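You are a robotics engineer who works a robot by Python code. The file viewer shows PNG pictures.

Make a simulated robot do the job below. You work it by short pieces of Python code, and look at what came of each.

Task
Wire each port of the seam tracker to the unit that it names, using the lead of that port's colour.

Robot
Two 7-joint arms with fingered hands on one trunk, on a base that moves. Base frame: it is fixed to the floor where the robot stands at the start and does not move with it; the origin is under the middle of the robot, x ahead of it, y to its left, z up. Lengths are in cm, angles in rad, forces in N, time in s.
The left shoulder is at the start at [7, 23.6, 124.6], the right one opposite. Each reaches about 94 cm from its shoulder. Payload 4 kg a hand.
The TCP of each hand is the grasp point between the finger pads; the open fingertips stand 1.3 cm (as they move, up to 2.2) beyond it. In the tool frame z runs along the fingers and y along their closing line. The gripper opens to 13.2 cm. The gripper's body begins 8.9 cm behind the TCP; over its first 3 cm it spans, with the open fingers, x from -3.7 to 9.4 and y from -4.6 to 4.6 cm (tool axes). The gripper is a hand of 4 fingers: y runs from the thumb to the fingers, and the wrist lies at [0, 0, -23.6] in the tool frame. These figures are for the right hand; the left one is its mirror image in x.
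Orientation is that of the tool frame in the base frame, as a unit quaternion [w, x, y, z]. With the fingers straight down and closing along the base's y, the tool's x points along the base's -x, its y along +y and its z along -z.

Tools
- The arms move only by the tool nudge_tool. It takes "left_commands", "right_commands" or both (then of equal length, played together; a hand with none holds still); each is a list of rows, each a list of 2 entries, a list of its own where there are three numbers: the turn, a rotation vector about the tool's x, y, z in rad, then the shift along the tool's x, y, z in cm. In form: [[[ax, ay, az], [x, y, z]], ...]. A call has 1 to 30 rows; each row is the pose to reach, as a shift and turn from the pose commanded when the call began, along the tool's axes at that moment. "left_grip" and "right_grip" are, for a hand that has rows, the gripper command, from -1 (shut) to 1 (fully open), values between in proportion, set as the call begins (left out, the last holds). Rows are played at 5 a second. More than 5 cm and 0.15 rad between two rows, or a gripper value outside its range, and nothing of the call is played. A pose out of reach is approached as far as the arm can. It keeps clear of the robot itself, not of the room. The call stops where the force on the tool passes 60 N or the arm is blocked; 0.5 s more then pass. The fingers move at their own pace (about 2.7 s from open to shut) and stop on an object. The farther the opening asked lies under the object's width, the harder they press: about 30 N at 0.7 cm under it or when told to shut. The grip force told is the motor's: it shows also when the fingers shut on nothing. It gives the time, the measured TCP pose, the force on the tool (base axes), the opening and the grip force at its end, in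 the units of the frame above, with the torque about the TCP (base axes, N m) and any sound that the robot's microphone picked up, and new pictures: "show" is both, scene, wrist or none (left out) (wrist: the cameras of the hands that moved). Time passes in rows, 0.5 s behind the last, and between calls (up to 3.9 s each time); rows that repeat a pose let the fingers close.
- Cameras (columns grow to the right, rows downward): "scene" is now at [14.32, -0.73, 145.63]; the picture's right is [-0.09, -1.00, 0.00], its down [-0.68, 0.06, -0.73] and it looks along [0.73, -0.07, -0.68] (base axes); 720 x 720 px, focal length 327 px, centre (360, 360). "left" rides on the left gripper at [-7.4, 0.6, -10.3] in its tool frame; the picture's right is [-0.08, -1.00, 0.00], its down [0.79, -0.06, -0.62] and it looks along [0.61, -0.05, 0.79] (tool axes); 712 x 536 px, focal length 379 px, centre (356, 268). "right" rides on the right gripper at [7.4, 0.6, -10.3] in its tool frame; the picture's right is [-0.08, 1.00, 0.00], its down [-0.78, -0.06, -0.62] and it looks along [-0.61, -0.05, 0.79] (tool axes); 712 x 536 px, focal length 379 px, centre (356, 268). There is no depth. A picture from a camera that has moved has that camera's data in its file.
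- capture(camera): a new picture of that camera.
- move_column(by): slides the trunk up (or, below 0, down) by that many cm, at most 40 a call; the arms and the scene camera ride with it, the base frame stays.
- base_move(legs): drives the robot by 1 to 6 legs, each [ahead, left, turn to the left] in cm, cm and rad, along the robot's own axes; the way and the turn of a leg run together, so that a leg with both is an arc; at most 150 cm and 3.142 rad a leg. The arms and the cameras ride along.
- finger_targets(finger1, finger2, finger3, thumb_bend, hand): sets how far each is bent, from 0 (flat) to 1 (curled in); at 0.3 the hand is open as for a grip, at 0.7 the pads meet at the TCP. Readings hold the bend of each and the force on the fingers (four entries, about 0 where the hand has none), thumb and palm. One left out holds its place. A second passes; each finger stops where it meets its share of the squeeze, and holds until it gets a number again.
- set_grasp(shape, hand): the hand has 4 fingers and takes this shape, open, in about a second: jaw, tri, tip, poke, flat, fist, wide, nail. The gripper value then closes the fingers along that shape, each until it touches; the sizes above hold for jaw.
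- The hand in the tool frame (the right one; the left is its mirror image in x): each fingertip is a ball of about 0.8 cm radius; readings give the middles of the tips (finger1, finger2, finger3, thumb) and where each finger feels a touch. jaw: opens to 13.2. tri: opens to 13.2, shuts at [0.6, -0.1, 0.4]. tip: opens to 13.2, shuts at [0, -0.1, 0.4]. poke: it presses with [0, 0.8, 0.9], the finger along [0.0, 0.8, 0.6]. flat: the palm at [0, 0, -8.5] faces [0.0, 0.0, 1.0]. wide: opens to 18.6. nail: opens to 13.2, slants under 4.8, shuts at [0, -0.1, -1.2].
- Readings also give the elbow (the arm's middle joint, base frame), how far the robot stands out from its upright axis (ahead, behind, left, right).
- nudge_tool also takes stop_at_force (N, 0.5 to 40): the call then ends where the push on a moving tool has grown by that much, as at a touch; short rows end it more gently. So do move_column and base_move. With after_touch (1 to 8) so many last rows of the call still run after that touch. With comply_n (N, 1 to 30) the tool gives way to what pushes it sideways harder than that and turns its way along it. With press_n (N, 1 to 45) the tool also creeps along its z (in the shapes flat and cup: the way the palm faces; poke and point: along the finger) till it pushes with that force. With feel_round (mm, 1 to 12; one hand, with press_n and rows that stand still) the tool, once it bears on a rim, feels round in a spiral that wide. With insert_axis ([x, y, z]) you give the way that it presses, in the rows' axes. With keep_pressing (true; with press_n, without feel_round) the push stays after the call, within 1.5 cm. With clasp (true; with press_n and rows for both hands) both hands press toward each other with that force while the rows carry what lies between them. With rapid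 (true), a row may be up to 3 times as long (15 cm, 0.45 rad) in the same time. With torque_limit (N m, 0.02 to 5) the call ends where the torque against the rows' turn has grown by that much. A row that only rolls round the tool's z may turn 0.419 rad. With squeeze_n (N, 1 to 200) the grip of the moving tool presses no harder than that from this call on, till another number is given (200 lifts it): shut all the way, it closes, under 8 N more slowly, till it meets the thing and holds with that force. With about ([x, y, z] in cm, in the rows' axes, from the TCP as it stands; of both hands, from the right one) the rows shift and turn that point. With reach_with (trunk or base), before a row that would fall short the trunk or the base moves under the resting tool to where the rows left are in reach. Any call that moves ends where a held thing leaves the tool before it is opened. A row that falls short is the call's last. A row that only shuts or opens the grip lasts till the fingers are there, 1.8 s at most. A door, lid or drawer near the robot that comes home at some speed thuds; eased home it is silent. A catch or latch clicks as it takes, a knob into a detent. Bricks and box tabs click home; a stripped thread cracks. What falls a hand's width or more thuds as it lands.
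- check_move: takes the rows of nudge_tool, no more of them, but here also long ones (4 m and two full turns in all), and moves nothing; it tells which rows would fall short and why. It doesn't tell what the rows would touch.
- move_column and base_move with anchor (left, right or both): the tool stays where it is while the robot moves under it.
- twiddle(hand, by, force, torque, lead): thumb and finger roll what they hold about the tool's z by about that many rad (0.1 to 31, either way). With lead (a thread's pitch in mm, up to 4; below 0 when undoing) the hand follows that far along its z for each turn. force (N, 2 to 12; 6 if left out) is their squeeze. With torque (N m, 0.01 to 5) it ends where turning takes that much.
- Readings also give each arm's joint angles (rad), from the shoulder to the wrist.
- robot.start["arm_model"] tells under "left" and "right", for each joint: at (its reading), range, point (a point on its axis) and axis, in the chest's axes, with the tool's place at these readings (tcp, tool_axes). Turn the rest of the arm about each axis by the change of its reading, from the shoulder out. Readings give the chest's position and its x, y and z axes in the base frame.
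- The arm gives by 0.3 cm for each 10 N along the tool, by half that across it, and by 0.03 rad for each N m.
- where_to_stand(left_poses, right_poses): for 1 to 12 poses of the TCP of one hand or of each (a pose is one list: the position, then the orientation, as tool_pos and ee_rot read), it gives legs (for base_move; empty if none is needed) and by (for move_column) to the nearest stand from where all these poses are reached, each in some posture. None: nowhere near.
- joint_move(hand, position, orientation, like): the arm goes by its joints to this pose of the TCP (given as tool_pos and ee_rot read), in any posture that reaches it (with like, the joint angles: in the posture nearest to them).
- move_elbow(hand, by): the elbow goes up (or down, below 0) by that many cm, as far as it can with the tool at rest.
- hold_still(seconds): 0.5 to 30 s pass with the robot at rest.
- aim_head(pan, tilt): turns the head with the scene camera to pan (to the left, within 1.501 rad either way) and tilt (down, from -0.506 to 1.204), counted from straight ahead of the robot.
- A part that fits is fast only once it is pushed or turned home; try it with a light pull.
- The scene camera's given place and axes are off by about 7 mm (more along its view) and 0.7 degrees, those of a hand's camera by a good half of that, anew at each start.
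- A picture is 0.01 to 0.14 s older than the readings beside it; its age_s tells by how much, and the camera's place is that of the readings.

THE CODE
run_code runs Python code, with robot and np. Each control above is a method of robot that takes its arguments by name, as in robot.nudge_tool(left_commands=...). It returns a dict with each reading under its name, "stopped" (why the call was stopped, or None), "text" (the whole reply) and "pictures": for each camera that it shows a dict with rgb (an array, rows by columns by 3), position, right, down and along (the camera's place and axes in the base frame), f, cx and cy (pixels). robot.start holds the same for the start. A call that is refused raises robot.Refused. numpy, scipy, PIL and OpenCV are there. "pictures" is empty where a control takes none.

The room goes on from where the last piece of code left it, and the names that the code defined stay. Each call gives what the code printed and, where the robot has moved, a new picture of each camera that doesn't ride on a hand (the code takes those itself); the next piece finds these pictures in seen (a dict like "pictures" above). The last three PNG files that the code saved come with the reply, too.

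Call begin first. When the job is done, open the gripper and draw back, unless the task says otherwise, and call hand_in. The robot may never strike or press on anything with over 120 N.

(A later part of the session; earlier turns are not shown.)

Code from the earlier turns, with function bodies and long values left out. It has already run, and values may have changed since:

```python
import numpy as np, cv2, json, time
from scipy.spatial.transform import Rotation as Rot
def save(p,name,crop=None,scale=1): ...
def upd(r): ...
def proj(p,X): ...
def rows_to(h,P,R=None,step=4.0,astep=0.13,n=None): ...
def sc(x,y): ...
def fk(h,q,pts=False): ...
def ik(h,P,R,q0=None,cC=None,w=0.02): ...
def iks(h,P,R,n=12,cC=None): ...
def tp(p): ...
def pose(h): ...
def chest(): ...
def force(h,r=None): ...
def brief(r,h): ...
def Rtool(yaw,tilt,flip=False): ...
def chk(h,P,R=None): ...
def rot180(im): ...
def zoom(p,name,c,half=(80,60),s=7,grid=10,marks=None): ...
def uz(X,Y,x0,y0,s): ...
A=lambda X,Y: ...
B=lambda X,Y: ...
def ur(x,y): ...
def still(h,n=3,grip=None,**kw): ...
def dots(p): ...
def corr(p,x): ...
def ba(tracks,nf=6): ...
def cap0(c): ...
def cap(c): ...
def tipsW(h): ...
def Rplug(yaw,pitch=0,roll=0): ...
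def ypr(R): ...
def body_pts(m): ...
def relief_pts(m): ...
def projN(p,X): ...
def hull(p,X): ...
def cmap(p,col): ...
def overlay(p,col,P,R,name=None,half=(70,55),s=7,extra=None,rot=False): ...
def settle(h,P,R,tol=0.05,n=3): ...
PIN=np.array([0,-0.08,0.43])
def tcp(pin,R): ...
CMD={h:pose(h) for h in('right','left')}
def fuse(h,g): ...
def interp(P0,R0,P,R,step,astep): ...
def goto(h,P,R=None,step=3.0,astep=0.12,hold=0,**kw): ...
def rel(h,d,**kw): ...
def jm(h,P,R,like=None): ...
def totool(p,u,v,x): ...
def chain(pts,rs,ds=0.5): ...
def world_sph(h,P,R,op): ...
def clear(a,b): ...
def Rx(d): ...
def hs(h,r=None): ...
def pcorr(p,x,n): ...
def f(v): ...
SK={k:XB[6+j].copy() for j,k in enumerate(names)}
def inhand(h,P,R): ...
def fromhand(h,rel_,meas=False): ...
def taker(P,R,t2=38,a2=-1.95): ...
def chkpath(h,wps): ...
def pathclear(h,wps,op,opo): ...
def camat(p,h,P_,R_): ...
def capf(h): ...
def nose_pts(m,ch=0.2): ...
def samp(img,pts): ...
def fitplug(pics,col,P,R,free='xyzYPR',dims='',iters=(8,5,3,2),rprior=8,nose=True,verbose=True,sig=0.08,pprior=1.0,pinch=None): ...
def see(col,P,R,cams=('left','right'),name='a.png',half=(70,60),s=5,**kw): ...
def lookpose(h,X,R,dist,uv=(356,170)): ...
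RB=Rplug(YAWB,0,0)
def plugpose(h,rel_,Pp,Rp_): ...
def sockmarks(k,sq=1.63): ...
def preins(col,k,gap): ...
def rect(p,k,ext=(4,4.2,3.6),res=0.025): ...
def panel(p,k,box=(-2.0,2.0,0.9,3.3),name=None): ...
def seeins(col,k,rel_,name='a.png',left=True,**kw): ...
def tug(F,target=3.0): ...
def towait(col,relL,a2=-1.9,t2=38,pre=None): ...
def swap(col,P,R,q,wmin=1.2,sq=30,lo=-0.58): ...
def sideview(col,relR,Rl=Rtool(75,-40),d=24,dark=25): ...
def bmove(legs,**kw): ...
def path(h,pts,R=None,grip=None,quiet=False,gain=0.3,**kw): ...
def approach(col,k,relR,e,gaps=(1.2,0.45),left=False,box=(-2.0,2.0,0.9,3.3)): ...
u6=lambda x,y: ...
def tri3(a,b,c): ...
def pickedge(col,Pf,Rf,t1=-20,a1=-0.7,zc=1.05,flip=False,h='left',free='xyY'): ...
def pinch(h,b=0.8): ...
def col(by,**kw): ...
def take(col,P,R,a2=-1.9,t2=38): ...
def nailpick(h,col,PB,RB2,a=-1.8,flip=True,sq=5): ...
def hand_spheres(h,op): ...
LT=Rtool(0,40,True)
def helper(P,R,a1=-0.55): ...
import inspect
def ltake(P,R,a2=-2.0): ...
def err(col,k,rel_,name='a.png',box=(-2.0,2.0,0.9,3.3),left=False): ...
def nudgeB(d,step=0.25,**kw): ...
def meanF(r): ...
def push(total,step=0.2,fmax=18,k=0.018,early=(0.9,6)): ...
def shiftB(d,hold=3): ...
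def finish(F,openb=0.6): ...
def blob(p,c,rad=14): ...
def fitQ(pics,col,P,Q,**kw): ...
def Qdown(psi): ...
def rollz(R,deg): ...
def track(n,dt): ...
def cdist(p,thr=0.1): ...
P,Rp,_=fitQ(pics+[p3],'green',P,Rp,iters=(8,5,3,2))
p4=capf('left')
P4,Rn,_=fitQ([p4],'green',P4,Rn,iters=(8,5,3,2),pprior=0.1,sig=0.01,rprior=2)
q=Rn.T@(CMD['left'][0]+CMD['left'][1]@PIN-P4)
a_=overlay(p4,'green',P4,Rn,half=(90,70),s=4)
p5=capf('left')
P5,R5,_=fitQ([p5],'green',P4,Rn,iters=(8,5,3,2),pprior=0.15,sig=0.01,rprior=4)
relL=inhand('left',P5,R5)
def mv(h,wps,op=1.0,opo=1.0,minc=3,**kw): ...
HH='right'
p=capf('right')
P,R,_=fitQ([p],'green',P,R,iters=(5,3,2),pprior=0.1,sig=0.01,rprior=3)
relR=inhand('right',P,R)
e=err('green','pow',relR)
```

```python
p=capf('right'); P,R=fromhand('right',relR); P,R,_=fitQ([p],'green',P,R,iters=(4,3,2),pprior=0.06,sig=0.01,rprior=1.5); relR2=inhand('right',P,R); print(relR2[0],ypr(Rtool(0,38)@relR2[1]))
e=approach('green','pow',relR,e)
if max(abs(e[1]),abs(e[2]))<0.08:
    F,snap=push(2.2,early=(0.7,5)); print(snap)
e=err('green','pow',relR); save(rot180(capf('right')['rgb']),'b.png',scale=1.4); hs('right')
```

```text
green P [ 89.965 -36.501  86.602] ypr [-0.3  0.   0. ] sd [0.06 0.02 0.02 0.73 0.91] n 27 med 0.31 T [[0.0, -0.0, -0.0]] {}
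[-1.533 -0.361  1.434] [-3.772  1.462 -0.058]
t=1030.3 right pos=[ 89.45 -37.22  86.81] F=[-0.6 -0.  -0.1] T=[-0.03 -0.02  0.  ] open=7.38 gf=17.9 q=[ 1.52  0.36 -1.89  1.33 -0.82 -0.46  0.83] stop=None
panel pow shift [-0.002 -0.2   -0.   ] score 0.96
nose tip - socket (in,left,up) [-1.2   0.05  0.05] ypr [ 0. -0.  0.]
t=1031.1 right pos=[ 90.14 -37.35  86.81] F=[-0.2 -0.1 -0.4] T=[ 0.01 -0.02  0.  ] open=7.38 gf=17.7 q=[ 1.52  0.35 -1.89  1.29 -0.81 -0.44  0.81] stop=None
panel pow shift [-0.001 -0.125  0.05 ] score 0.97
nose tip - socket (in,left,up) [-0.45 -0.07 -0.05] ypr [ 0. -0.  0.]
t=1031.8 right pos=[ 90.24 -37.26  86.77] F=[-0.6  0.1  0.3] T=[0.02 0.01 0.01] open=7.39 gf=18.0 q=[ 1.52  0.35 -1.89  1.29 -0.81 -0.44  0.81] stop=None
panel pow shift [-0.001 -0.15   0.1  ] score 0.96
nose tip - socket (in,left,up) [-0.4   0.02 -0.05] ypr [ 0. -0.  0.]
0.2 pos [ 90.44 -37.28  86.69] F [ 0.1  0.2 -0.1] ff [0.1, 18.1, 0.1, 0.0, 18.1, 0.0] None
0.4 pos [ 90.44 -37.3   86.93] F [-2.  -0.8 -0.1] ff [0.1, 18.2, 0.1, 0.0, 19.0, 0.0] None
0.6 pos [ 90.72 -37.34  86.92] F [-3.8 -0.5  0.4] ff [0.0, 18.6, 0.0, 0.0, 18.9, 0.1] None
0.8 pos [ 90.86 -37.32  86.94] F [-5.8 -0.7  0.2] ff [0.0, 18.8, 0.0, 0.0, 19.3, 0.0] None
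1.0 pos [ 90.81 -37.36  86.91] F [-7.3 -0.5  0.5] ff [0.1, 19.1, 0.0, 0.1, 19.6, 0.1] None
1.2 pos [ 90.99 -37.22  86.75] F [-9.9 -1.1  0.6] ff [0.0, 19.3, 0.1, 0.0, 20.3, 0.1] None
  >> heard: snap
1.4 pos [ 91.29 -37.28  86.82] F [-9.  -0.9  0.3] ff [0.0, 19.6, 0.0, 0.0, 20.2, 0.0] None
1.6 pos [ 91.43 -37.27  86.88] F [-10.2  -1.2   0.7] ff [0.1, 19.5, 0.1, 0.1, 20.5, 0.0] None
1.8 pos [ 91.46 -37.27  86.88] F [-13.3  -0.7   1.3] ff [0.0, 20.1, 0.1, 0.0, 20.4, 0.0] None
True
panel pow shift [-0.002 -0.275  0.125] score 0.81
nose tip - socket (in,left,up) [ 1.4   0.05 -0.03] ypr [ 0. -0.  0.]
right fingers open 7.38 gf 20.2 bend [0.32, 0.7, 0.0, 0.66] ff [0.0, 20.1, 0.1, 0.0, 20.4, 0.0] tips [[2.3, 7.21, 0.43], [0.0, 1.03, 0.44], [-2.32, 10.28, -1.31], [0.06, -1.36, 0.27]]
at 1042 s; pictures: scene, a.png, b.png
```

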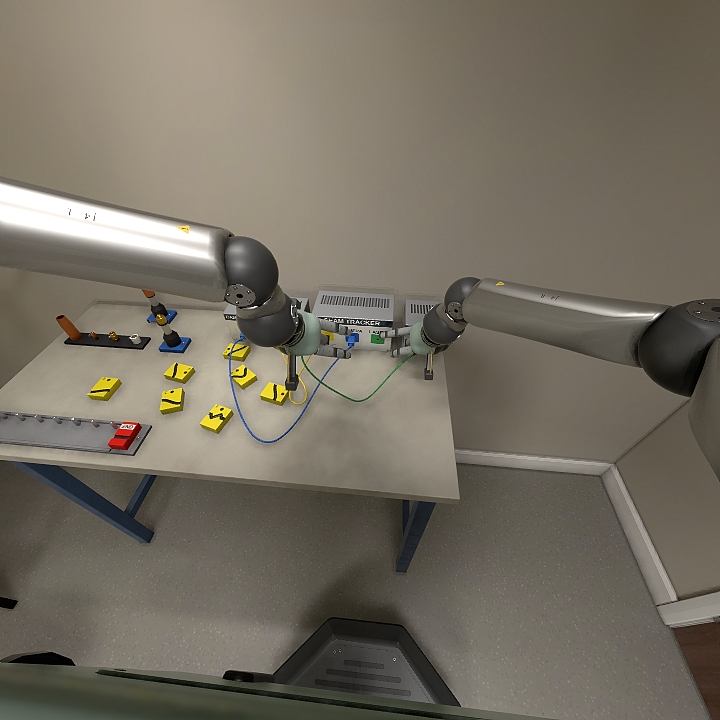

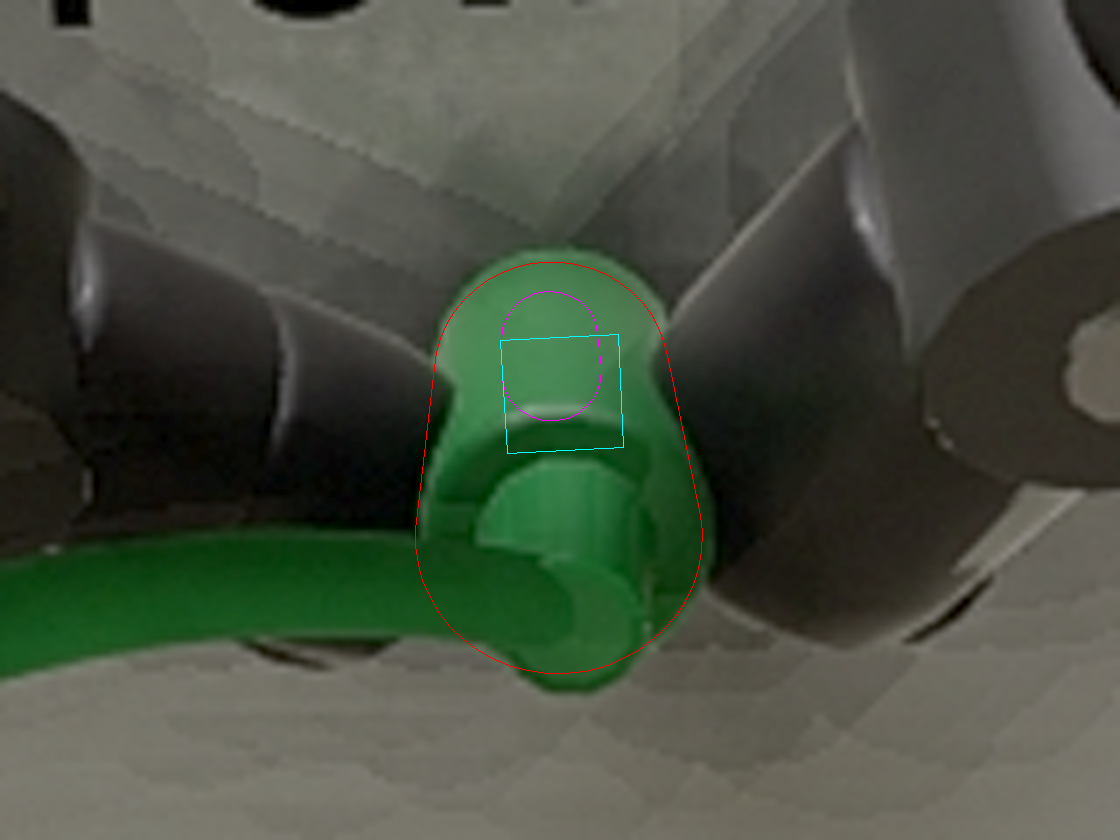

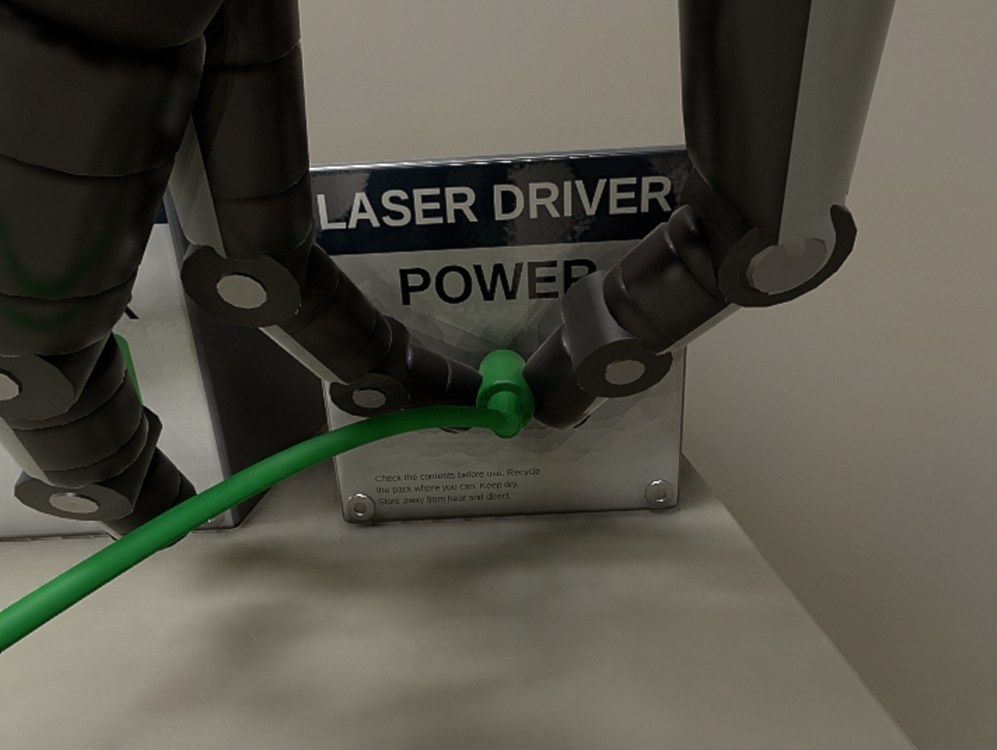

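```python
def finish2(F,openb=0.6):
    F=tug(F); F=shiftB([0.3,0,0])
    r=upd(robot.finger_targets(hand=HH,finger2=openb,thumb_bend=openb)); hs(HH)
    CMD[HH]=pose(HH)
    rel(HH,[-0.5,0,5],step=0.7,stop_at_force=4)
    a=rot180(capf(HH)['rgb'])
    rel(HH,[-4,0,4],step=1.5)
    p=capf(HH); save(np.hstack([a,rot180(p['rgb'])]),'b.png'); return p
p=finish2(F)
```

```text
pos [ 91.42 -37.26  86.89] F [-7.5 -0.3  0.9] None
pos [ 91.38 -37.26  86.92] F [-2.7  0.7 -1.1] None
pos [ 91.29 -37.35  86.95] F [ 0.9  1.9 -0.8] None
pos [ 91.26 -37.35  86.95] F [ 3.7  1.5 -0.4] None
pos [ 91.28 -37.34  86.94] F [0.4 0.6 0.5] None
pos [ 91.32 -37.34  86.93] F [-4.3  0.6  0.8] None
right fingers open 7.35 gf 0.1 bend [0.39, 0.6, 0.0, 0.59] ff [0.1, 0.0, 0.0, 0.0, 0.0, 0.1] tips [[2.32, 5.94, 0.53], [0.01, 2.38, 0.52], [-2.32, 10.28, -1.31], [-0.04, -2.69, 0.37]]
t=1050.5 right pos=[ 91.09 -37.24  91.89] F=[ 0.2 -0.2 -0.3] T=[0. 0. 0.] open=7.27 gf=0.0 q=[ 1.61  0.36 -1.85  1.31 -0.91 -0.39  0.85] stop=None
t=1051.7 right pos=[ 87.14 -37.53  95.96] F=[-0.2 -0.4 -0.3] T=[ 0.06  0.02 -0.03] open=7.27 gf=0.1 q=[ 1.67  0.44 -1.8   1.52 -1.04 -0.44  0.97] stop=None
at 1052 s; pictures: scene, b.png
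```

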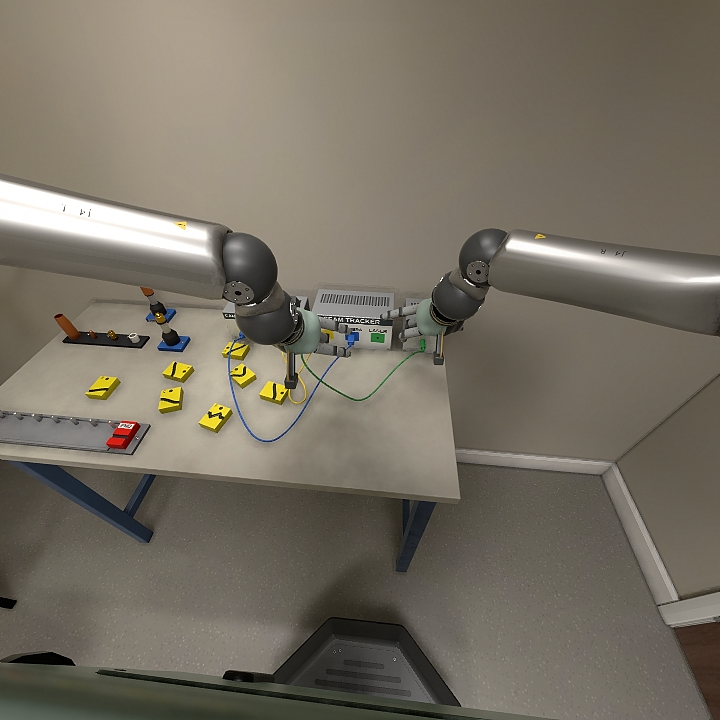

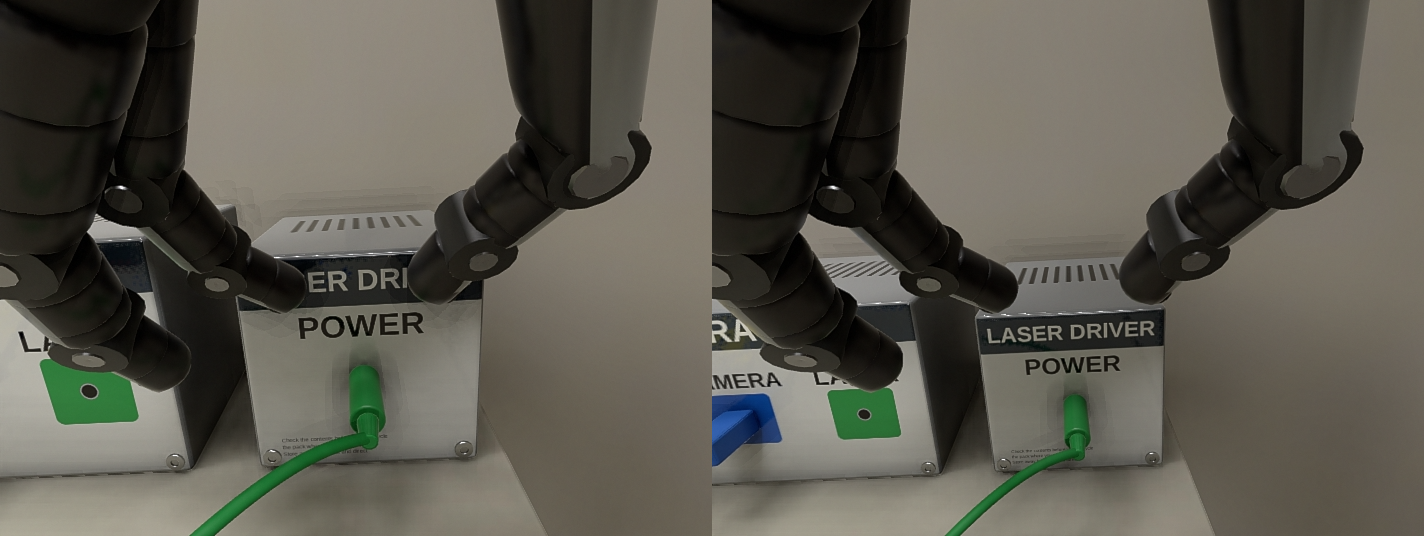

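```python
mv('right',[([76,-50,104],Rtool(0,38)),([66,-60,108],Rtool(20,38))],op=3,step=2.5)
upd(robot.finger_targets(hand='left',finger1=0.4,finger3=0)); hs('left')
HH='left'
p=capf('left'); P,R=fromhand('left',relL); P,R,_=fitQ([p],'green',P,R,iters=(5,3,2),pprior=0.1,sig=0.01,rprior=2); relL=inhand('left',P,R); print(relL[0],ypr(LT@relL[1]))
mv('left',[plugpose('left',relL,[80,-23,99],RB),plugpose('left',relL,preins('green','las',4)+[0,0,6],RB)],step=1.5)
a=rot180(capf('left')['rgb'])
r=goto('left',*plugpose('left',relL,preins('green','las',3),RB),step=0.7,stop_at_force=4,hold=2)
e=err('green','las',relL); save(np.hstack([a,rot180(capf('left')['rgb'])]),'b.png')
```

```text
clearance, lowest z [(8.26, 93.9), (17.31, 101.8)]
every row is in reach
t=1053.7 right pos=[ 75.77 -49.99 104.07] F=[0.4 0.6 0.1] T=[-0.01 -0.02 -0.01] open=7.26 gf=0.2 q=[ 1.86  0.89 -1.76  2.09 -1.25 -0.43  1.15] stop=None
t=1055.5 right pos=[ 65.94 -60.12 107.84] F=[-1.6  0.3 -0.1] T=[0.01 0.   0.01] open=7.26 gf=0.0 q=[ 1.94  1.5  -1.63  2.31 -1.18 -0.09  0.48] stop=None
left fingers open 7.39 gf 17.5 bend [0.31, 0.69, 0.0, 0.67] ff [0.0, 17.7, 0.0, 0.0, 17.6, 0.0] tips [[-2.29, 7.22, 0.47], [0.06, 1.11, 0.41], [2.31, 10.4, -1.29], [0.01, -1.39, 0.33]]
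green P [ 80.669 -12.884  98.382] ypr [1.4 0.6 0. ] sd [0.09 0.02 0.03 0.7  0.97] n 29 med 0.12 T [[0.0, 0.0, 0.0]] {}
[ 1.429 -0.1    1.64 ] [2.16  1.684 0.014]
clearance, lowest z [(21.59, 96.8), (20.31, 90.3)]
every row is in reach
t=1059.4 left pos=[ 77.93 -22.93  99.28] F=[-0.3  0.5  0. ] T=[-0.   -0.03 -0.01] open=7.39 gf=17.1 q=[ 1.97  0.28 -2.06  1.87 -1.06 -0.41  1.51] stop=None
t=1061.4 left pos=[ 86.74 -25.63  93.  ] F=[-0.2 -0.1 -0.7] T=[-0.   -0.05 -0.01] open=7.39 gf=17.5 q=[ 1.79  0.14 -2.13  1.44 -0.86 -0.36  1.25] stop=None
t=1064.4 left pos=[ 87.64 -25.51  86.8 ] F=[-0.9 -0.1  0.1] T=[-0.01  0.01  0.03] open=7.39 gf=17.9 q=[ 1.68  0.09 -2.2   1.32 -0.75 -0.38  1.21] stop=None
panel las shift [-0.   -0.05 -0.15] score 0.97
nose tip - socket (in,left,up) [-3.01  0.07  0.11] ypr [-0.  0. -0.]
at 1064 s; pictures: scene, a.png, b.png
```

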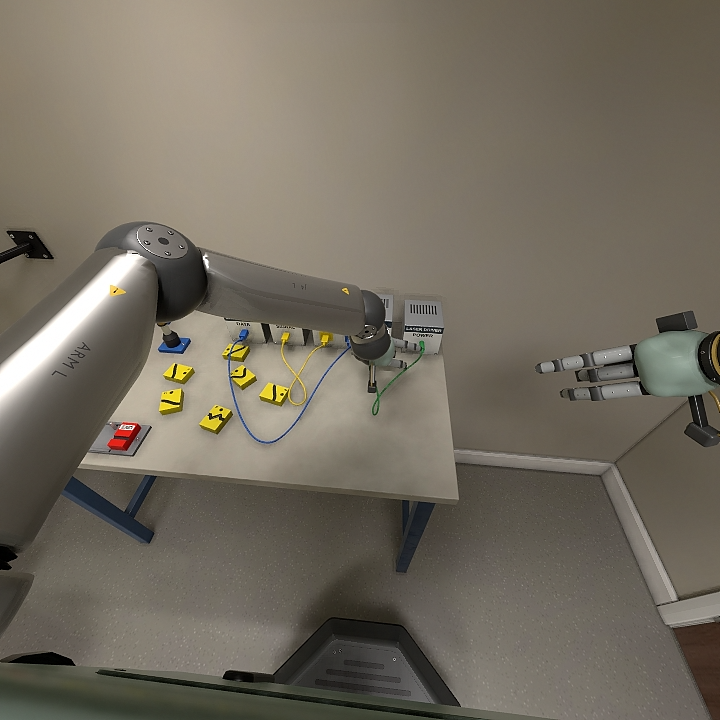

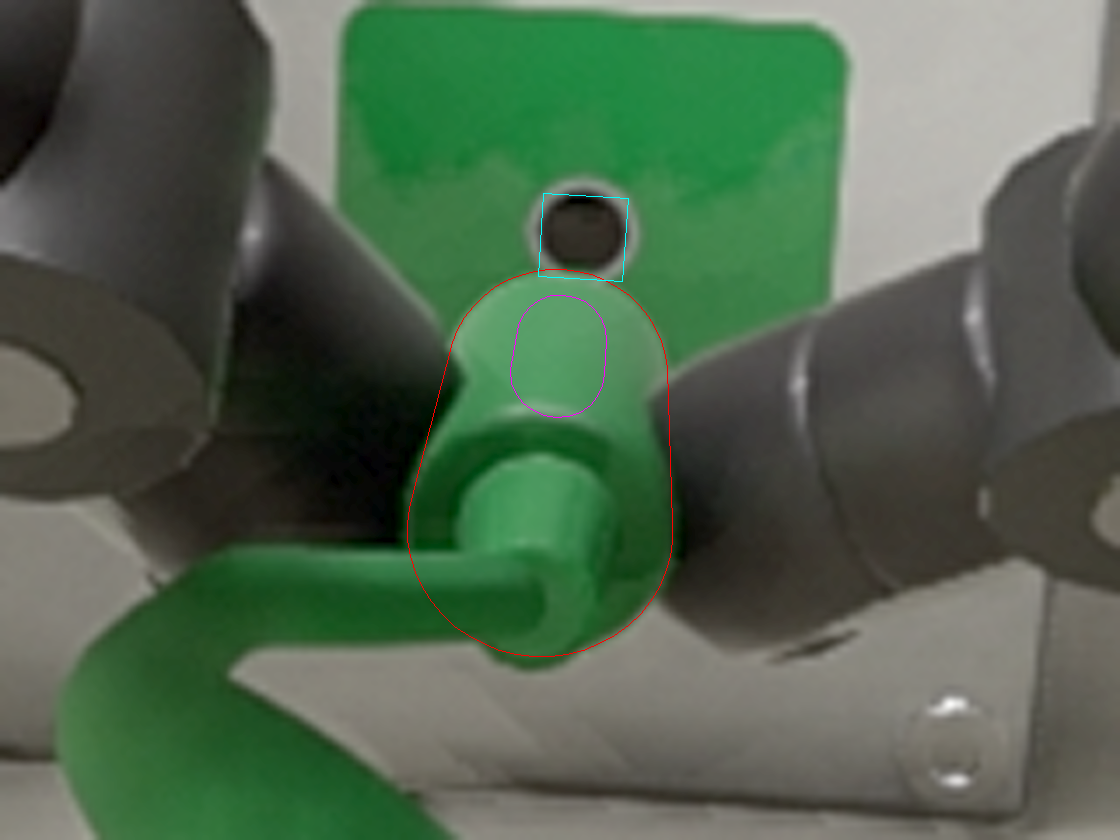

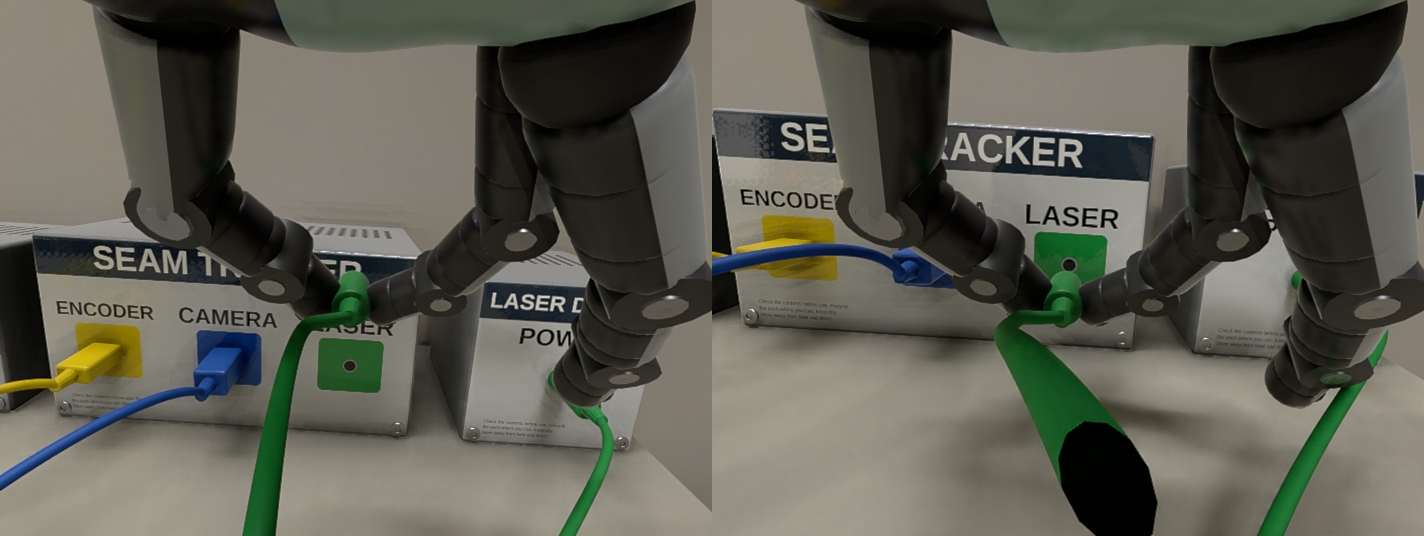

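```python
e=approach('green','las',relL,e)
if max(abs(e[1]),abs(e[2]))<0.08:
    F,snap=push(2.2,early=(0.7,5)); print(snap)
e=err('green','las',relL); save(rot180(capf('left')['rgb']),'b.png',scale=1.4); hs('left')
```

```text
t=1065.8 left pos=[ 89.46 -25.68  86.84] F=[ 0.2  0.8 -1.1] T=[-0.    0.01  0.02] open=7.39 gf=17.8 q=[ 1.66  0.07 -2.2   1.23 -0.73 -0.34  1.16] stop=None
panel las shift [-0.001 -0.125 -0.1  ] score 0.98
nose tip - socket (in,left,up) [-1.2   0.07 -0.05] ypr [-0.  0. -0.]
t=1066.9 left pos=[ 90.27 -25.78  86.79] F=[ 0.3 -1.3 -0.1] T=[-0.    0.02 -0.01] open=7.39 gf=17.8 q=[ 1.66  0.06 -2.2   1.2  -0.73 -0.32  1.14] stop=None
panel las shift [-0.001 -0.075 -0.1  ] score 0.97
nose tip - socket (in,left,up) [-0.45 -0.05  0.  ] ypr [-0.  0. -0.]
t=1067.3 left pos=[ 90.32 -25.61  86.81] F=[-0.2 -0.8 -0.3] T=[-0.01 -0.01  0.03] open=7.39 gf=18.0 q=[ 1.66  0.06 -2.2   1.19 -0.72 -0.32  1.14] stop=None
panel las shift [-0.001 -0.125 -0.1  ] score 0.96
nose tip - socket (in,left,up) [-0.4   0.05  0.  ] ypr [-0.  0. -0.]
0.2 pos [ 90.53 -25.6   86.74] F [-0.2 -0.1 -0.4] ff [0.0, 17.8, 0.0, 0.0, 17.6, 0.0] None
0.4 pos [ 90.66 -25.72  86.84] F [-1.8  0.   0.1] ff [0.0, 18.0, 0.0, 0.0, 17.8, 0.0] None
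0.6 pos [ 90.86 -25.79  86.82] F [-3.5 -0.4 -0.1] ff [0.1, 18.6, 0.0, 0.0, 18.0, 0.0] None
0.8 pos [ 90.9  -25.8   86.83] F [-5.  -0.2  0.3] ff [0.0, 18.6, 0.1, 0.0, 18.5, 0.1] None
1.0 pos [ 91.13 -25.75  86.73] F [-7.7 -0.1  0.7] ff [0.0, 19.1, 0.0, 0.0, 19.0, 0.0] None
1.2 pos [ 90.98 -25.7   86.72] F [-9.5  0.   0.4] ff [0.0, 19.3, 0.0, 0.0, 19.6, 0.0] None
1.4 pos [ 91.18 -25.72  86.82] F [-12.    0.3   0.7] ff [0.1, 19.6, 0.1, 0.1, 20.3, 0.0] None
  >> heard: snap
1.6 pos [ 91.53 -25.68  86.86] F [-9.2  0.6  0.8] ff [0.0, 19.3, 0.0, 0.0, 20.1, 0.0] None
1.8 pos [ 91.6  -25.62  86.7 ] F [-11.8   1.    0.9] ff [0.1, 19.5, 0.0, 0.0, 20.6, 0.1] None
2.0 pos [ 91.64 -25.61  86.69] F [-15.2   1.6   1.4] ff [0.0, 19.8, 0.0, 0.1, 21.3, 0.0] None
True
panel las shift [-0.    -0.05   0.025] score 0.77
nose tip - socket (in,left,up) [ 1.6  -0.   -0.06] ypr [-0.  0. -0.]
left fingers open 7.36 gf 20.2 bend [0.31, 0.69, 0.0, 0.67] ff [0.0, 19.8, 0.0, 0.1, 21.3, 0.0] tips [[-2.29, 7.22, 0.47], [0.02, 1.16, 0.38], [2.31, 10.4, -1.29], [-0.05, -1.39, 0.21]]
at 1081 s; pictures: scene, a.png, b.png
```

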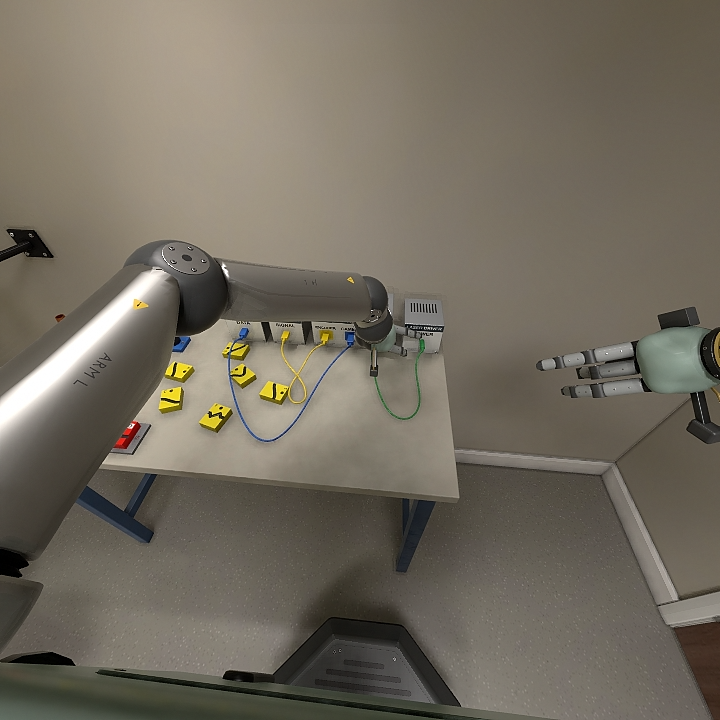

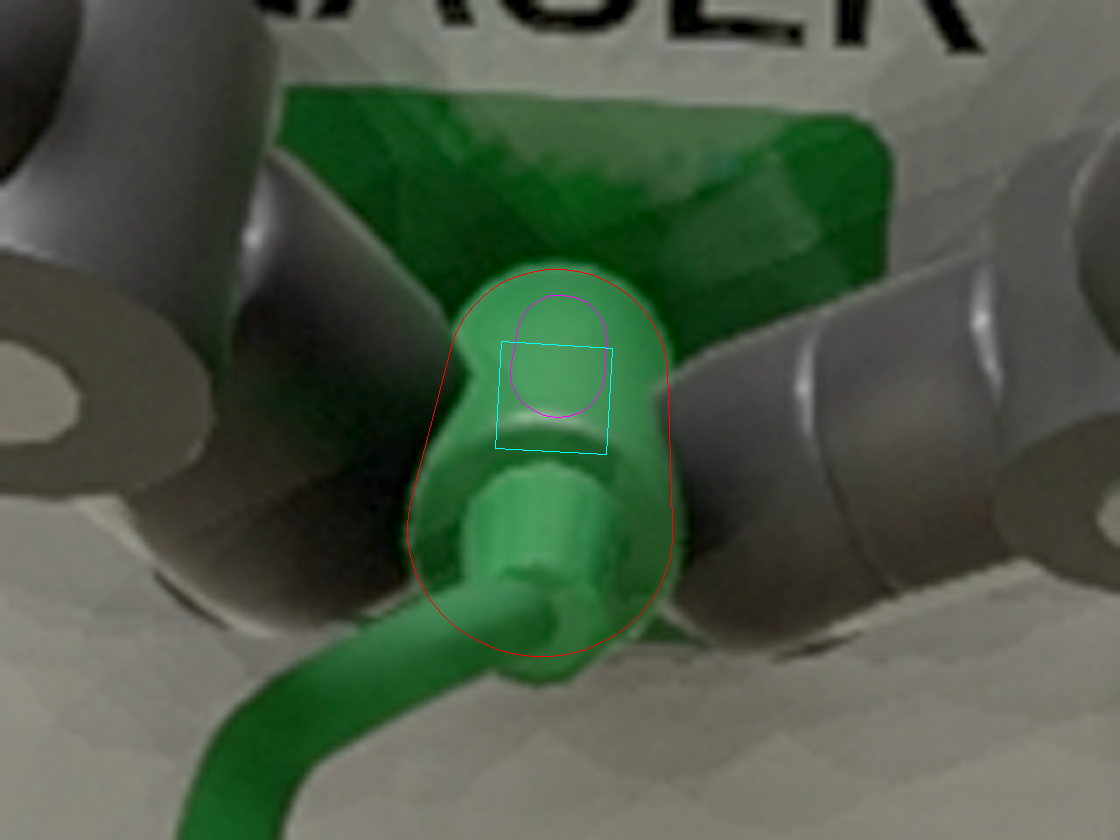

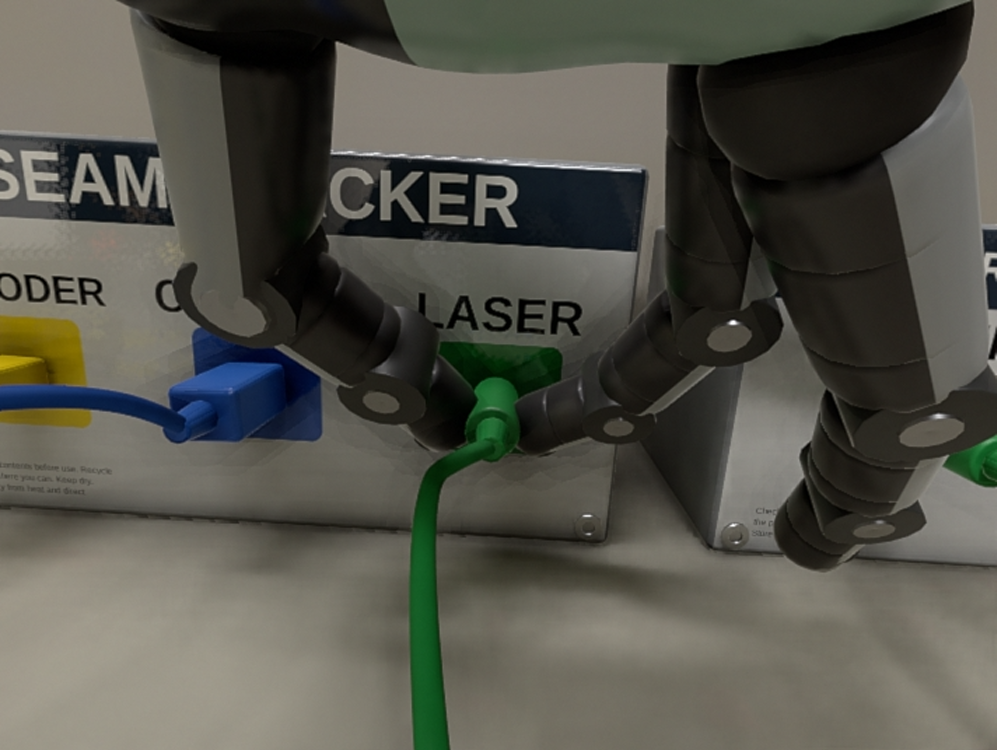

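```python
p=finish2(F,openb=0.61)
```

```text
pos [ 91.6 -25.6  86.7] F [-10.8   1.1   0.2] None
pos [ 91.56 -25.59  86.72] F [-5.2 -0.5 -0.8] None
pos [ 91.47 -25.75  86.9 ] F [-1.3 -1.9  0.1] None
pos [ 91.44 -25.73  86.9 ] F [ 1.5 -1.6 -0.3] None
pos [ 91.43 -25.75  86.9 ] F [ 3.3 -1.6 -0.2] None
pos [ 91.44 -25.75  86.9 ] F [ 2.4 -1.  -0. ] None
pos [ 91.48 -25.76  86.88] F [-2.3 -0.4  0.6] None
left fingers open 7.23 gf 0.1 bend [0.39, 0.61, 0.0, 0.61] ff [0.0, 0.0, 0.0, 0.1, 0.0, 0.1] tips [[-2.28, 5.95, 0.53], [0.08, 2.28, 0.43], [2.31, 10.4, -1.29], [0.02, -2.54, 0.36]]
t=1091.0 left pos=[ 91.05 -25.65  91.96] F=[-0.7  0.1  0. ] T=[-0.02  0.01 -0.01] open=7.08 gf=0.1 q=[ 1.72  0.1  -2.09  1.21 -0.84 -0.29  1.1 ] stop=None
t=1092.3 left pos=[ 87.23 -25.62  95.88] F=[ 0.4  0.2 -0.6] T=[-0.03  0.01 -0.02] open=7.08 gf=0.1 q=[ 1.81  0.17 -2.05  1.43 -0.94 -0.34  1.22] stop=None
at 1092 s; pictures: scene, b.png
```

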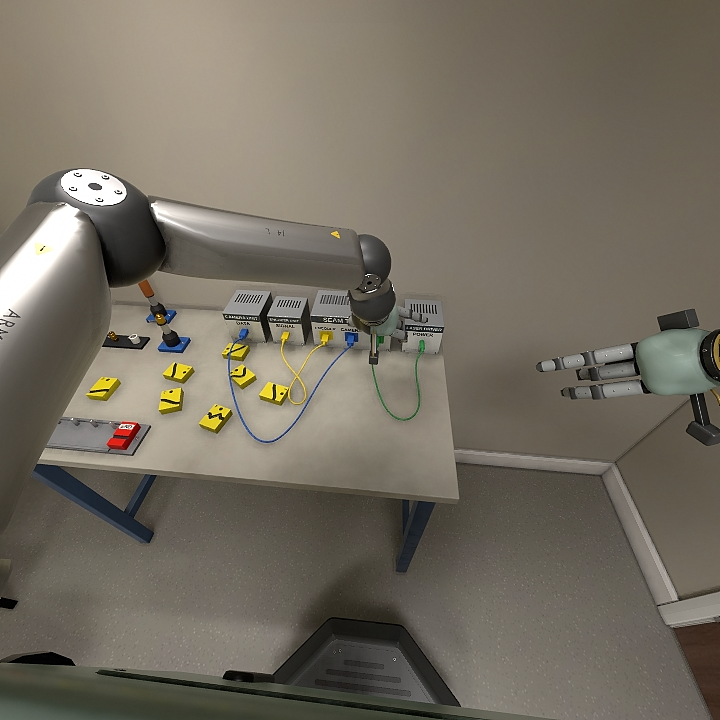

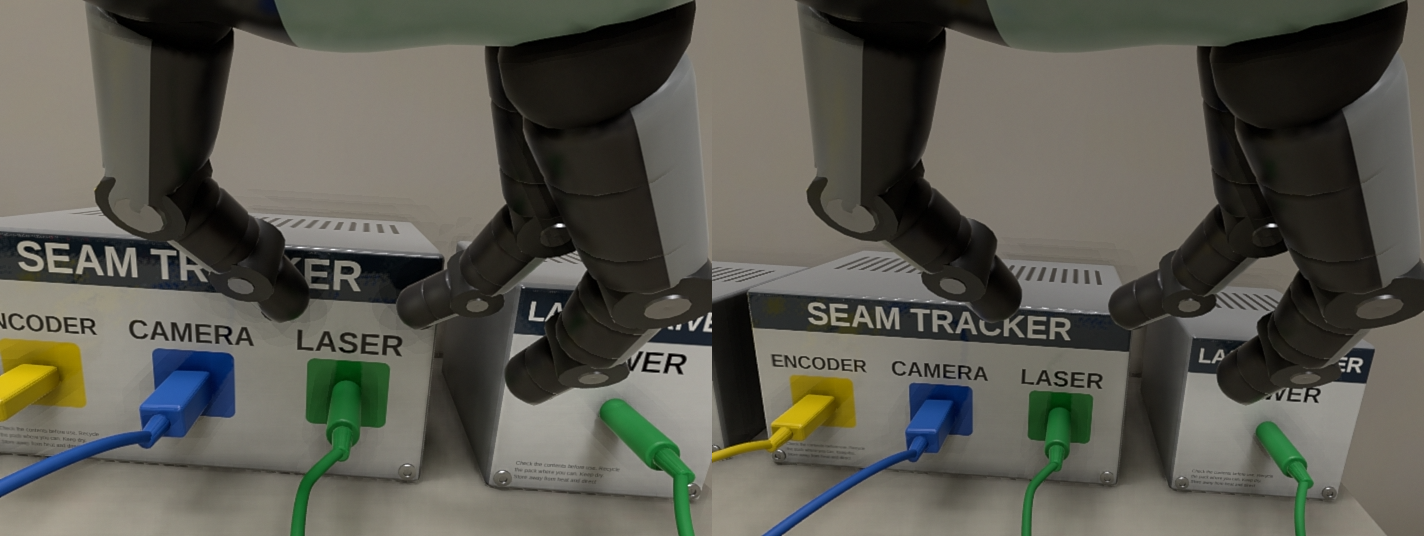

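```python
cols=dict(data='blue',sig='yellow',enc='yellow',cam='blue',las='green',pow='green')
tiles={}
for v,ks in((-30,('pow','las')),(-15,('cam','enc')),(4,('sig','data'))):
    mv('left',[([84,v,100],Rtool(0,8,True))],op=3,opo=3,step=2.5,hold=2)
    p=capf('left')
    for k in ks:
        c=proj(p,SK[k]-RB@[1.2,0,0]).astype(int); im=p['rgb'][max(0,c[1]-55):c[1]+55,max(0,c[0]-45):c[0]+45]
        im=cv2.copyMakeBorder(np.ascontiguousarray(im),0,110-im.shape[0],0,90-im.shape[1],0); tiles[k]=rot180(cv2.resize(im,None,fx=4.5,fy=4.5,interpolation=cv2.INTER_CUBIC))
save(np.vstack([np.hstack([tiles[k] for k in('data','sig','enc')]),np.hstack([tiles[k] for k in('cam','las','pow')])]),'a.png')
save(rot180(p['rgb']),'b.png',scale=1.4)
```

```text
clearance, lowest z [(19.2, 94.0)]
every row is in reach
t=1094.7 left pos=[ 83.92 -29.96  99.88] F=[-0.2  0.4 -0.5] T=[ 0.03 -0.01  0.  ] open=7.06 gf=0.1 q=[ 1.84 -0.21 -2.09  0.7  -1.29  0.48  0.94] stop=None
clearance, lowest z [(20.51, 98.3)]
every row is in reach
t=1097.2 left pos=[ 84.02 -15.03  99.89] F=[-0.4 -0.8 -0.5] T=[-0.03 -0.01  0.02] open=7.06 gf=0.1 q=[ 1.91  0.21 -2.08  1.11 -1.23  0.38  0.92] stop=None
clearance, lowest z [(31.49, 98.4)]
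every row is in reach
t=1099.5 left pos=[83.99  4.1  99.96] F=[ 0.5 -1.3 -0.7] T=[0.03 0.01 0.01] open=7.06 gf=0.1 q=[ 1.96  0.54 -2.19  1.16 -1.2   0.4   0.62] stop=None
at 1099 s; pictures: scene, a.png, b.png
```

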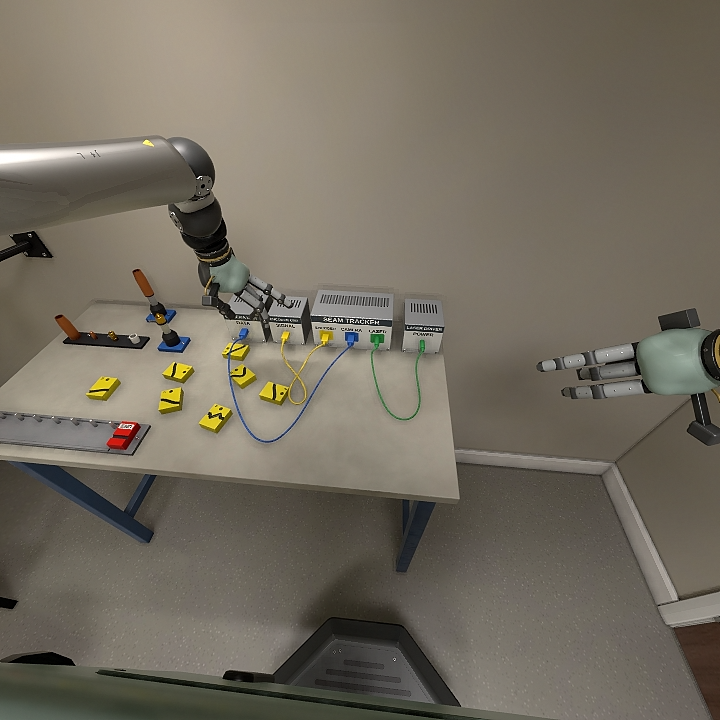

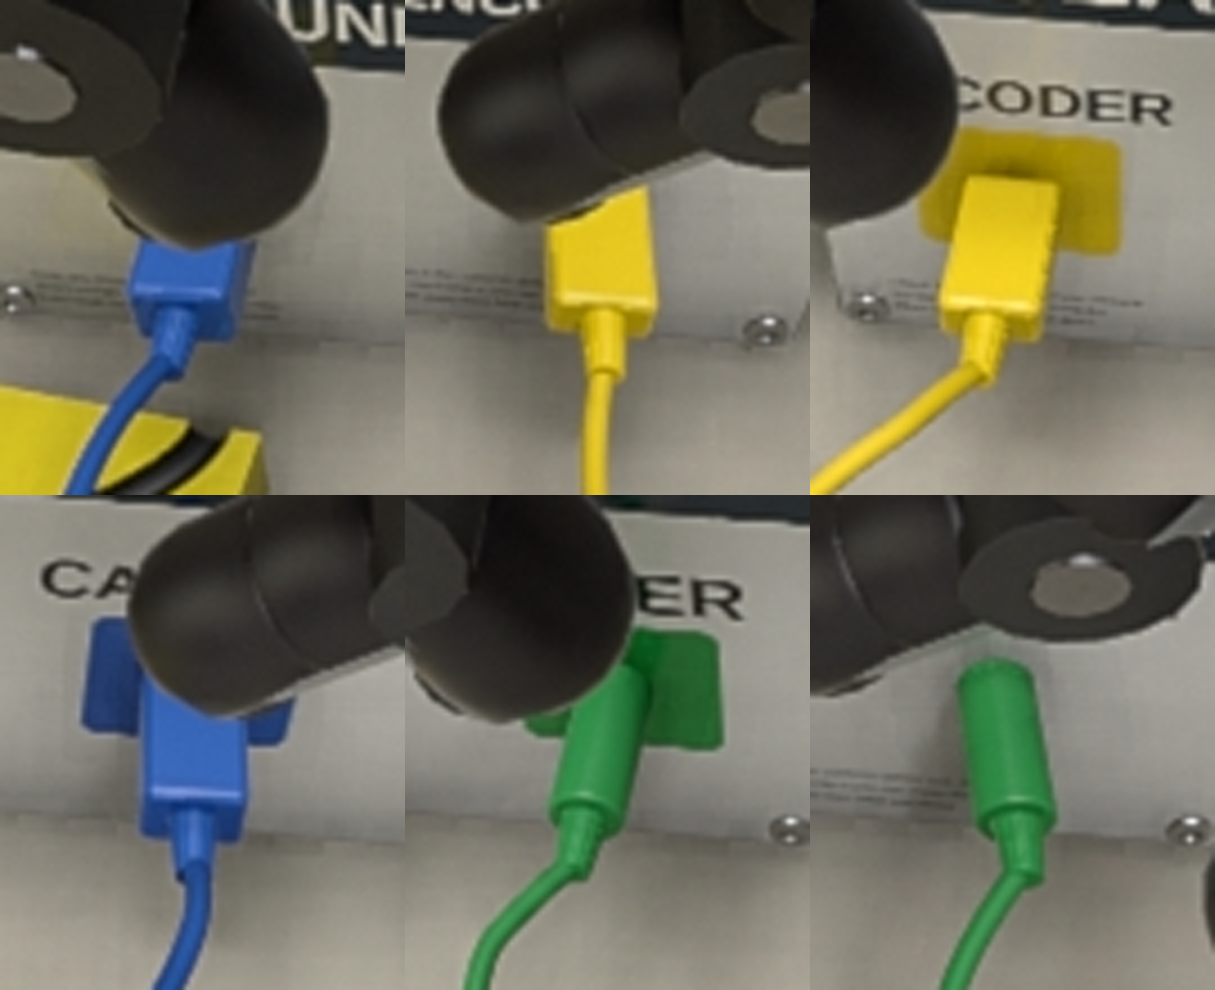

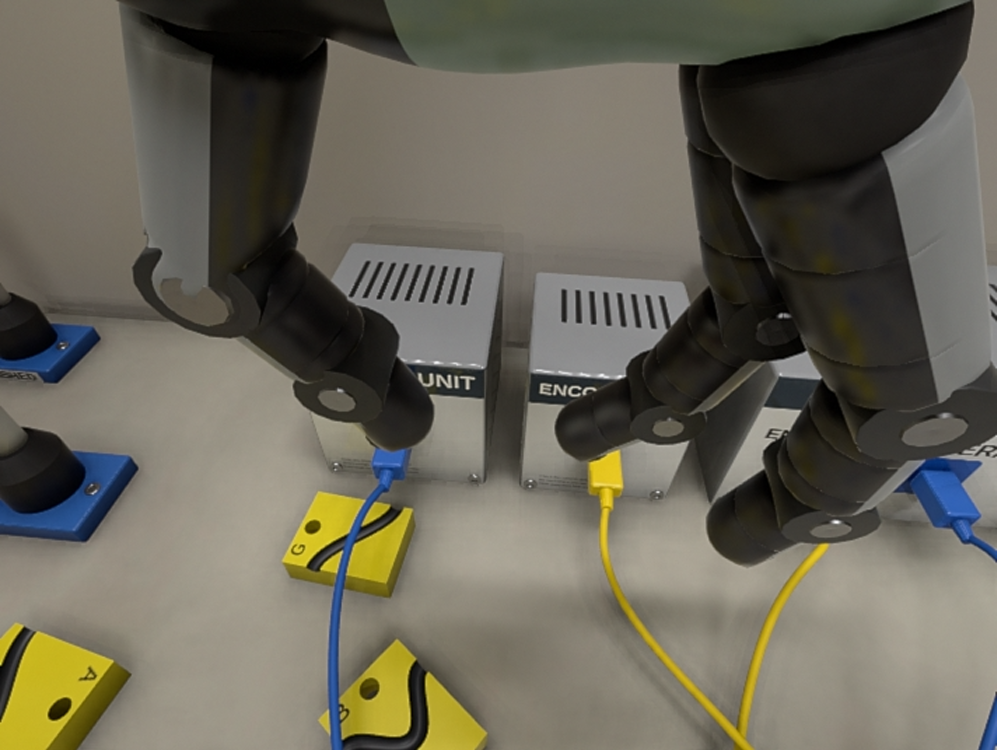

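```python
mv('left',[([83,4,103],Rtool(0,8,True))],op=3,opo=3,step=2.5)
upd(robot.set_grasp(shape='jaw',hand='left')); still('left',5,1,squeeze_n=200)
for v,ks in((4,('sig','data')),(-15,('cam','enc')),(-29,('pow','las'))):
    mv('left',[([83,v,102],Rtool(0,8,True))],op=13,opo=3,step=2.5,hold=2)
    p=capf('left')
    for k in ks:
        c=proj(p,SK[k]-RB@[1.2,0,0]).astype(int); im=p['rgb'][max(0,c[1]-55):c[1]+55,max(0,c[0]-45):c[0]+45]
        im=cv2.copyMakeBorder(np.ascontiguousarray(im),0,110-im.shape[0],0,90-im.shape[1],0); tiles[k]=rot180(cv2.resize(im,None,fx=4.5,fy=4.5,interpolation=cv2.INTER_CUBIC))
save(np.vstack([np.hstack([tiles[k] for k in('data','sig','enc')]),np.hstack([tiles[k] for k in('cam','las','pow')])]),'a.png')
mv('left',[([70,-10,112],Rtool(0,25,True)),([58,14,118],Rtool(-10,40,True))],op=13,opo=3,step=3)
upd(robot.set_grasp(shape='jaw',hand='right')); still('right',5,1,squeeze_n=200)
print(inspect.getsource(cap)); print(robot.start['pictures'].keys())
```

```text
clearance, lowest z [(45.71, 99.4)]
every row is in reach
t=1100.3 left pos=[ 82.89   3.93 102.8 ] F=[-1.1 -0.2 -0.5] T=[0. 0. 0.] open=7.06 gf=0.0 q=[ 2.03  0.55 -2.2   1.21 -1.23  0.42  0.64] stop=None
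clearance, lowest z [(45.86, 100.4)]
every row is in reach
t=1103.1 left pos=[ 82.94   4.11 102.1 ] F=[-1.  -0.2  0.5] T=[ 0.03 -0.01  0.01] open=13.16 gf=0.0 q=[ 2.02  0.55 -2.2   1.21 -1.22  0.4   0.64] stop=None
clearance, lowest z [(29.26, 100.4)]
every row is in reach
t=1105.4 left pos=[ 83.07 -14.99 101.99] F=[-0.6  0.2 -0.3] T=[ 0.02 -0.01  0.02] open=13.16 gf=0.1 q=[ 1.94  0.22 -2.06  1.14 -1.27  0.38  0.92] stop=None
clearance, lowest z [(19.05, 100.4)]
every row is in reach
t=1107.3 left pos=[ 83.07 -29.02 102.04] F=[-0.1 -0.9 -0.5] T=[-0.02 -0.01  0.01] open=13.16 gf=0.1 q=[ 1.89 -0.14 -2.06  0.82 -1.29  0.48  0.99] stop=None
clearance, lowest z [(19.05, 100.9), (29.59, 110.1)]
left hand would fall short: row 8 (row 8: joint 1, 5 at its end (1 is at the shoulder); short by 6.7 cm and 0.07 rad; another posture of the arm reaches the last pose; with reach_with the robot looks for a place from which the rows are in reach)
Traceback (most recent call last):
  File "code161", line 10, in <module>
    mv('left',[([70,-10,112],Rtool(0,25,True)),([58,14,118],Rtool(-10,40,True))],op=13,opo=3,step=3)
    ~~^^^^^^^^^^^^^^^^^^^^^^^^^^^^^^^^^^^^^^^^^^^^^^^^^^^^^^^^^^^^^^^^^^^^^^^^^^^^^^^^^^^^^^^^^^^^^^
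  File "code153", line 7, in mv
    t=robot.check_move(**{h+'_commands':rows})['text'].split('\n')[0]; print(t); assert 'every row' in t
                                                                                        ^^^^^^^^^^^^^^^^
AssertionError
at 1107 s; pictures: scene, a.png
```

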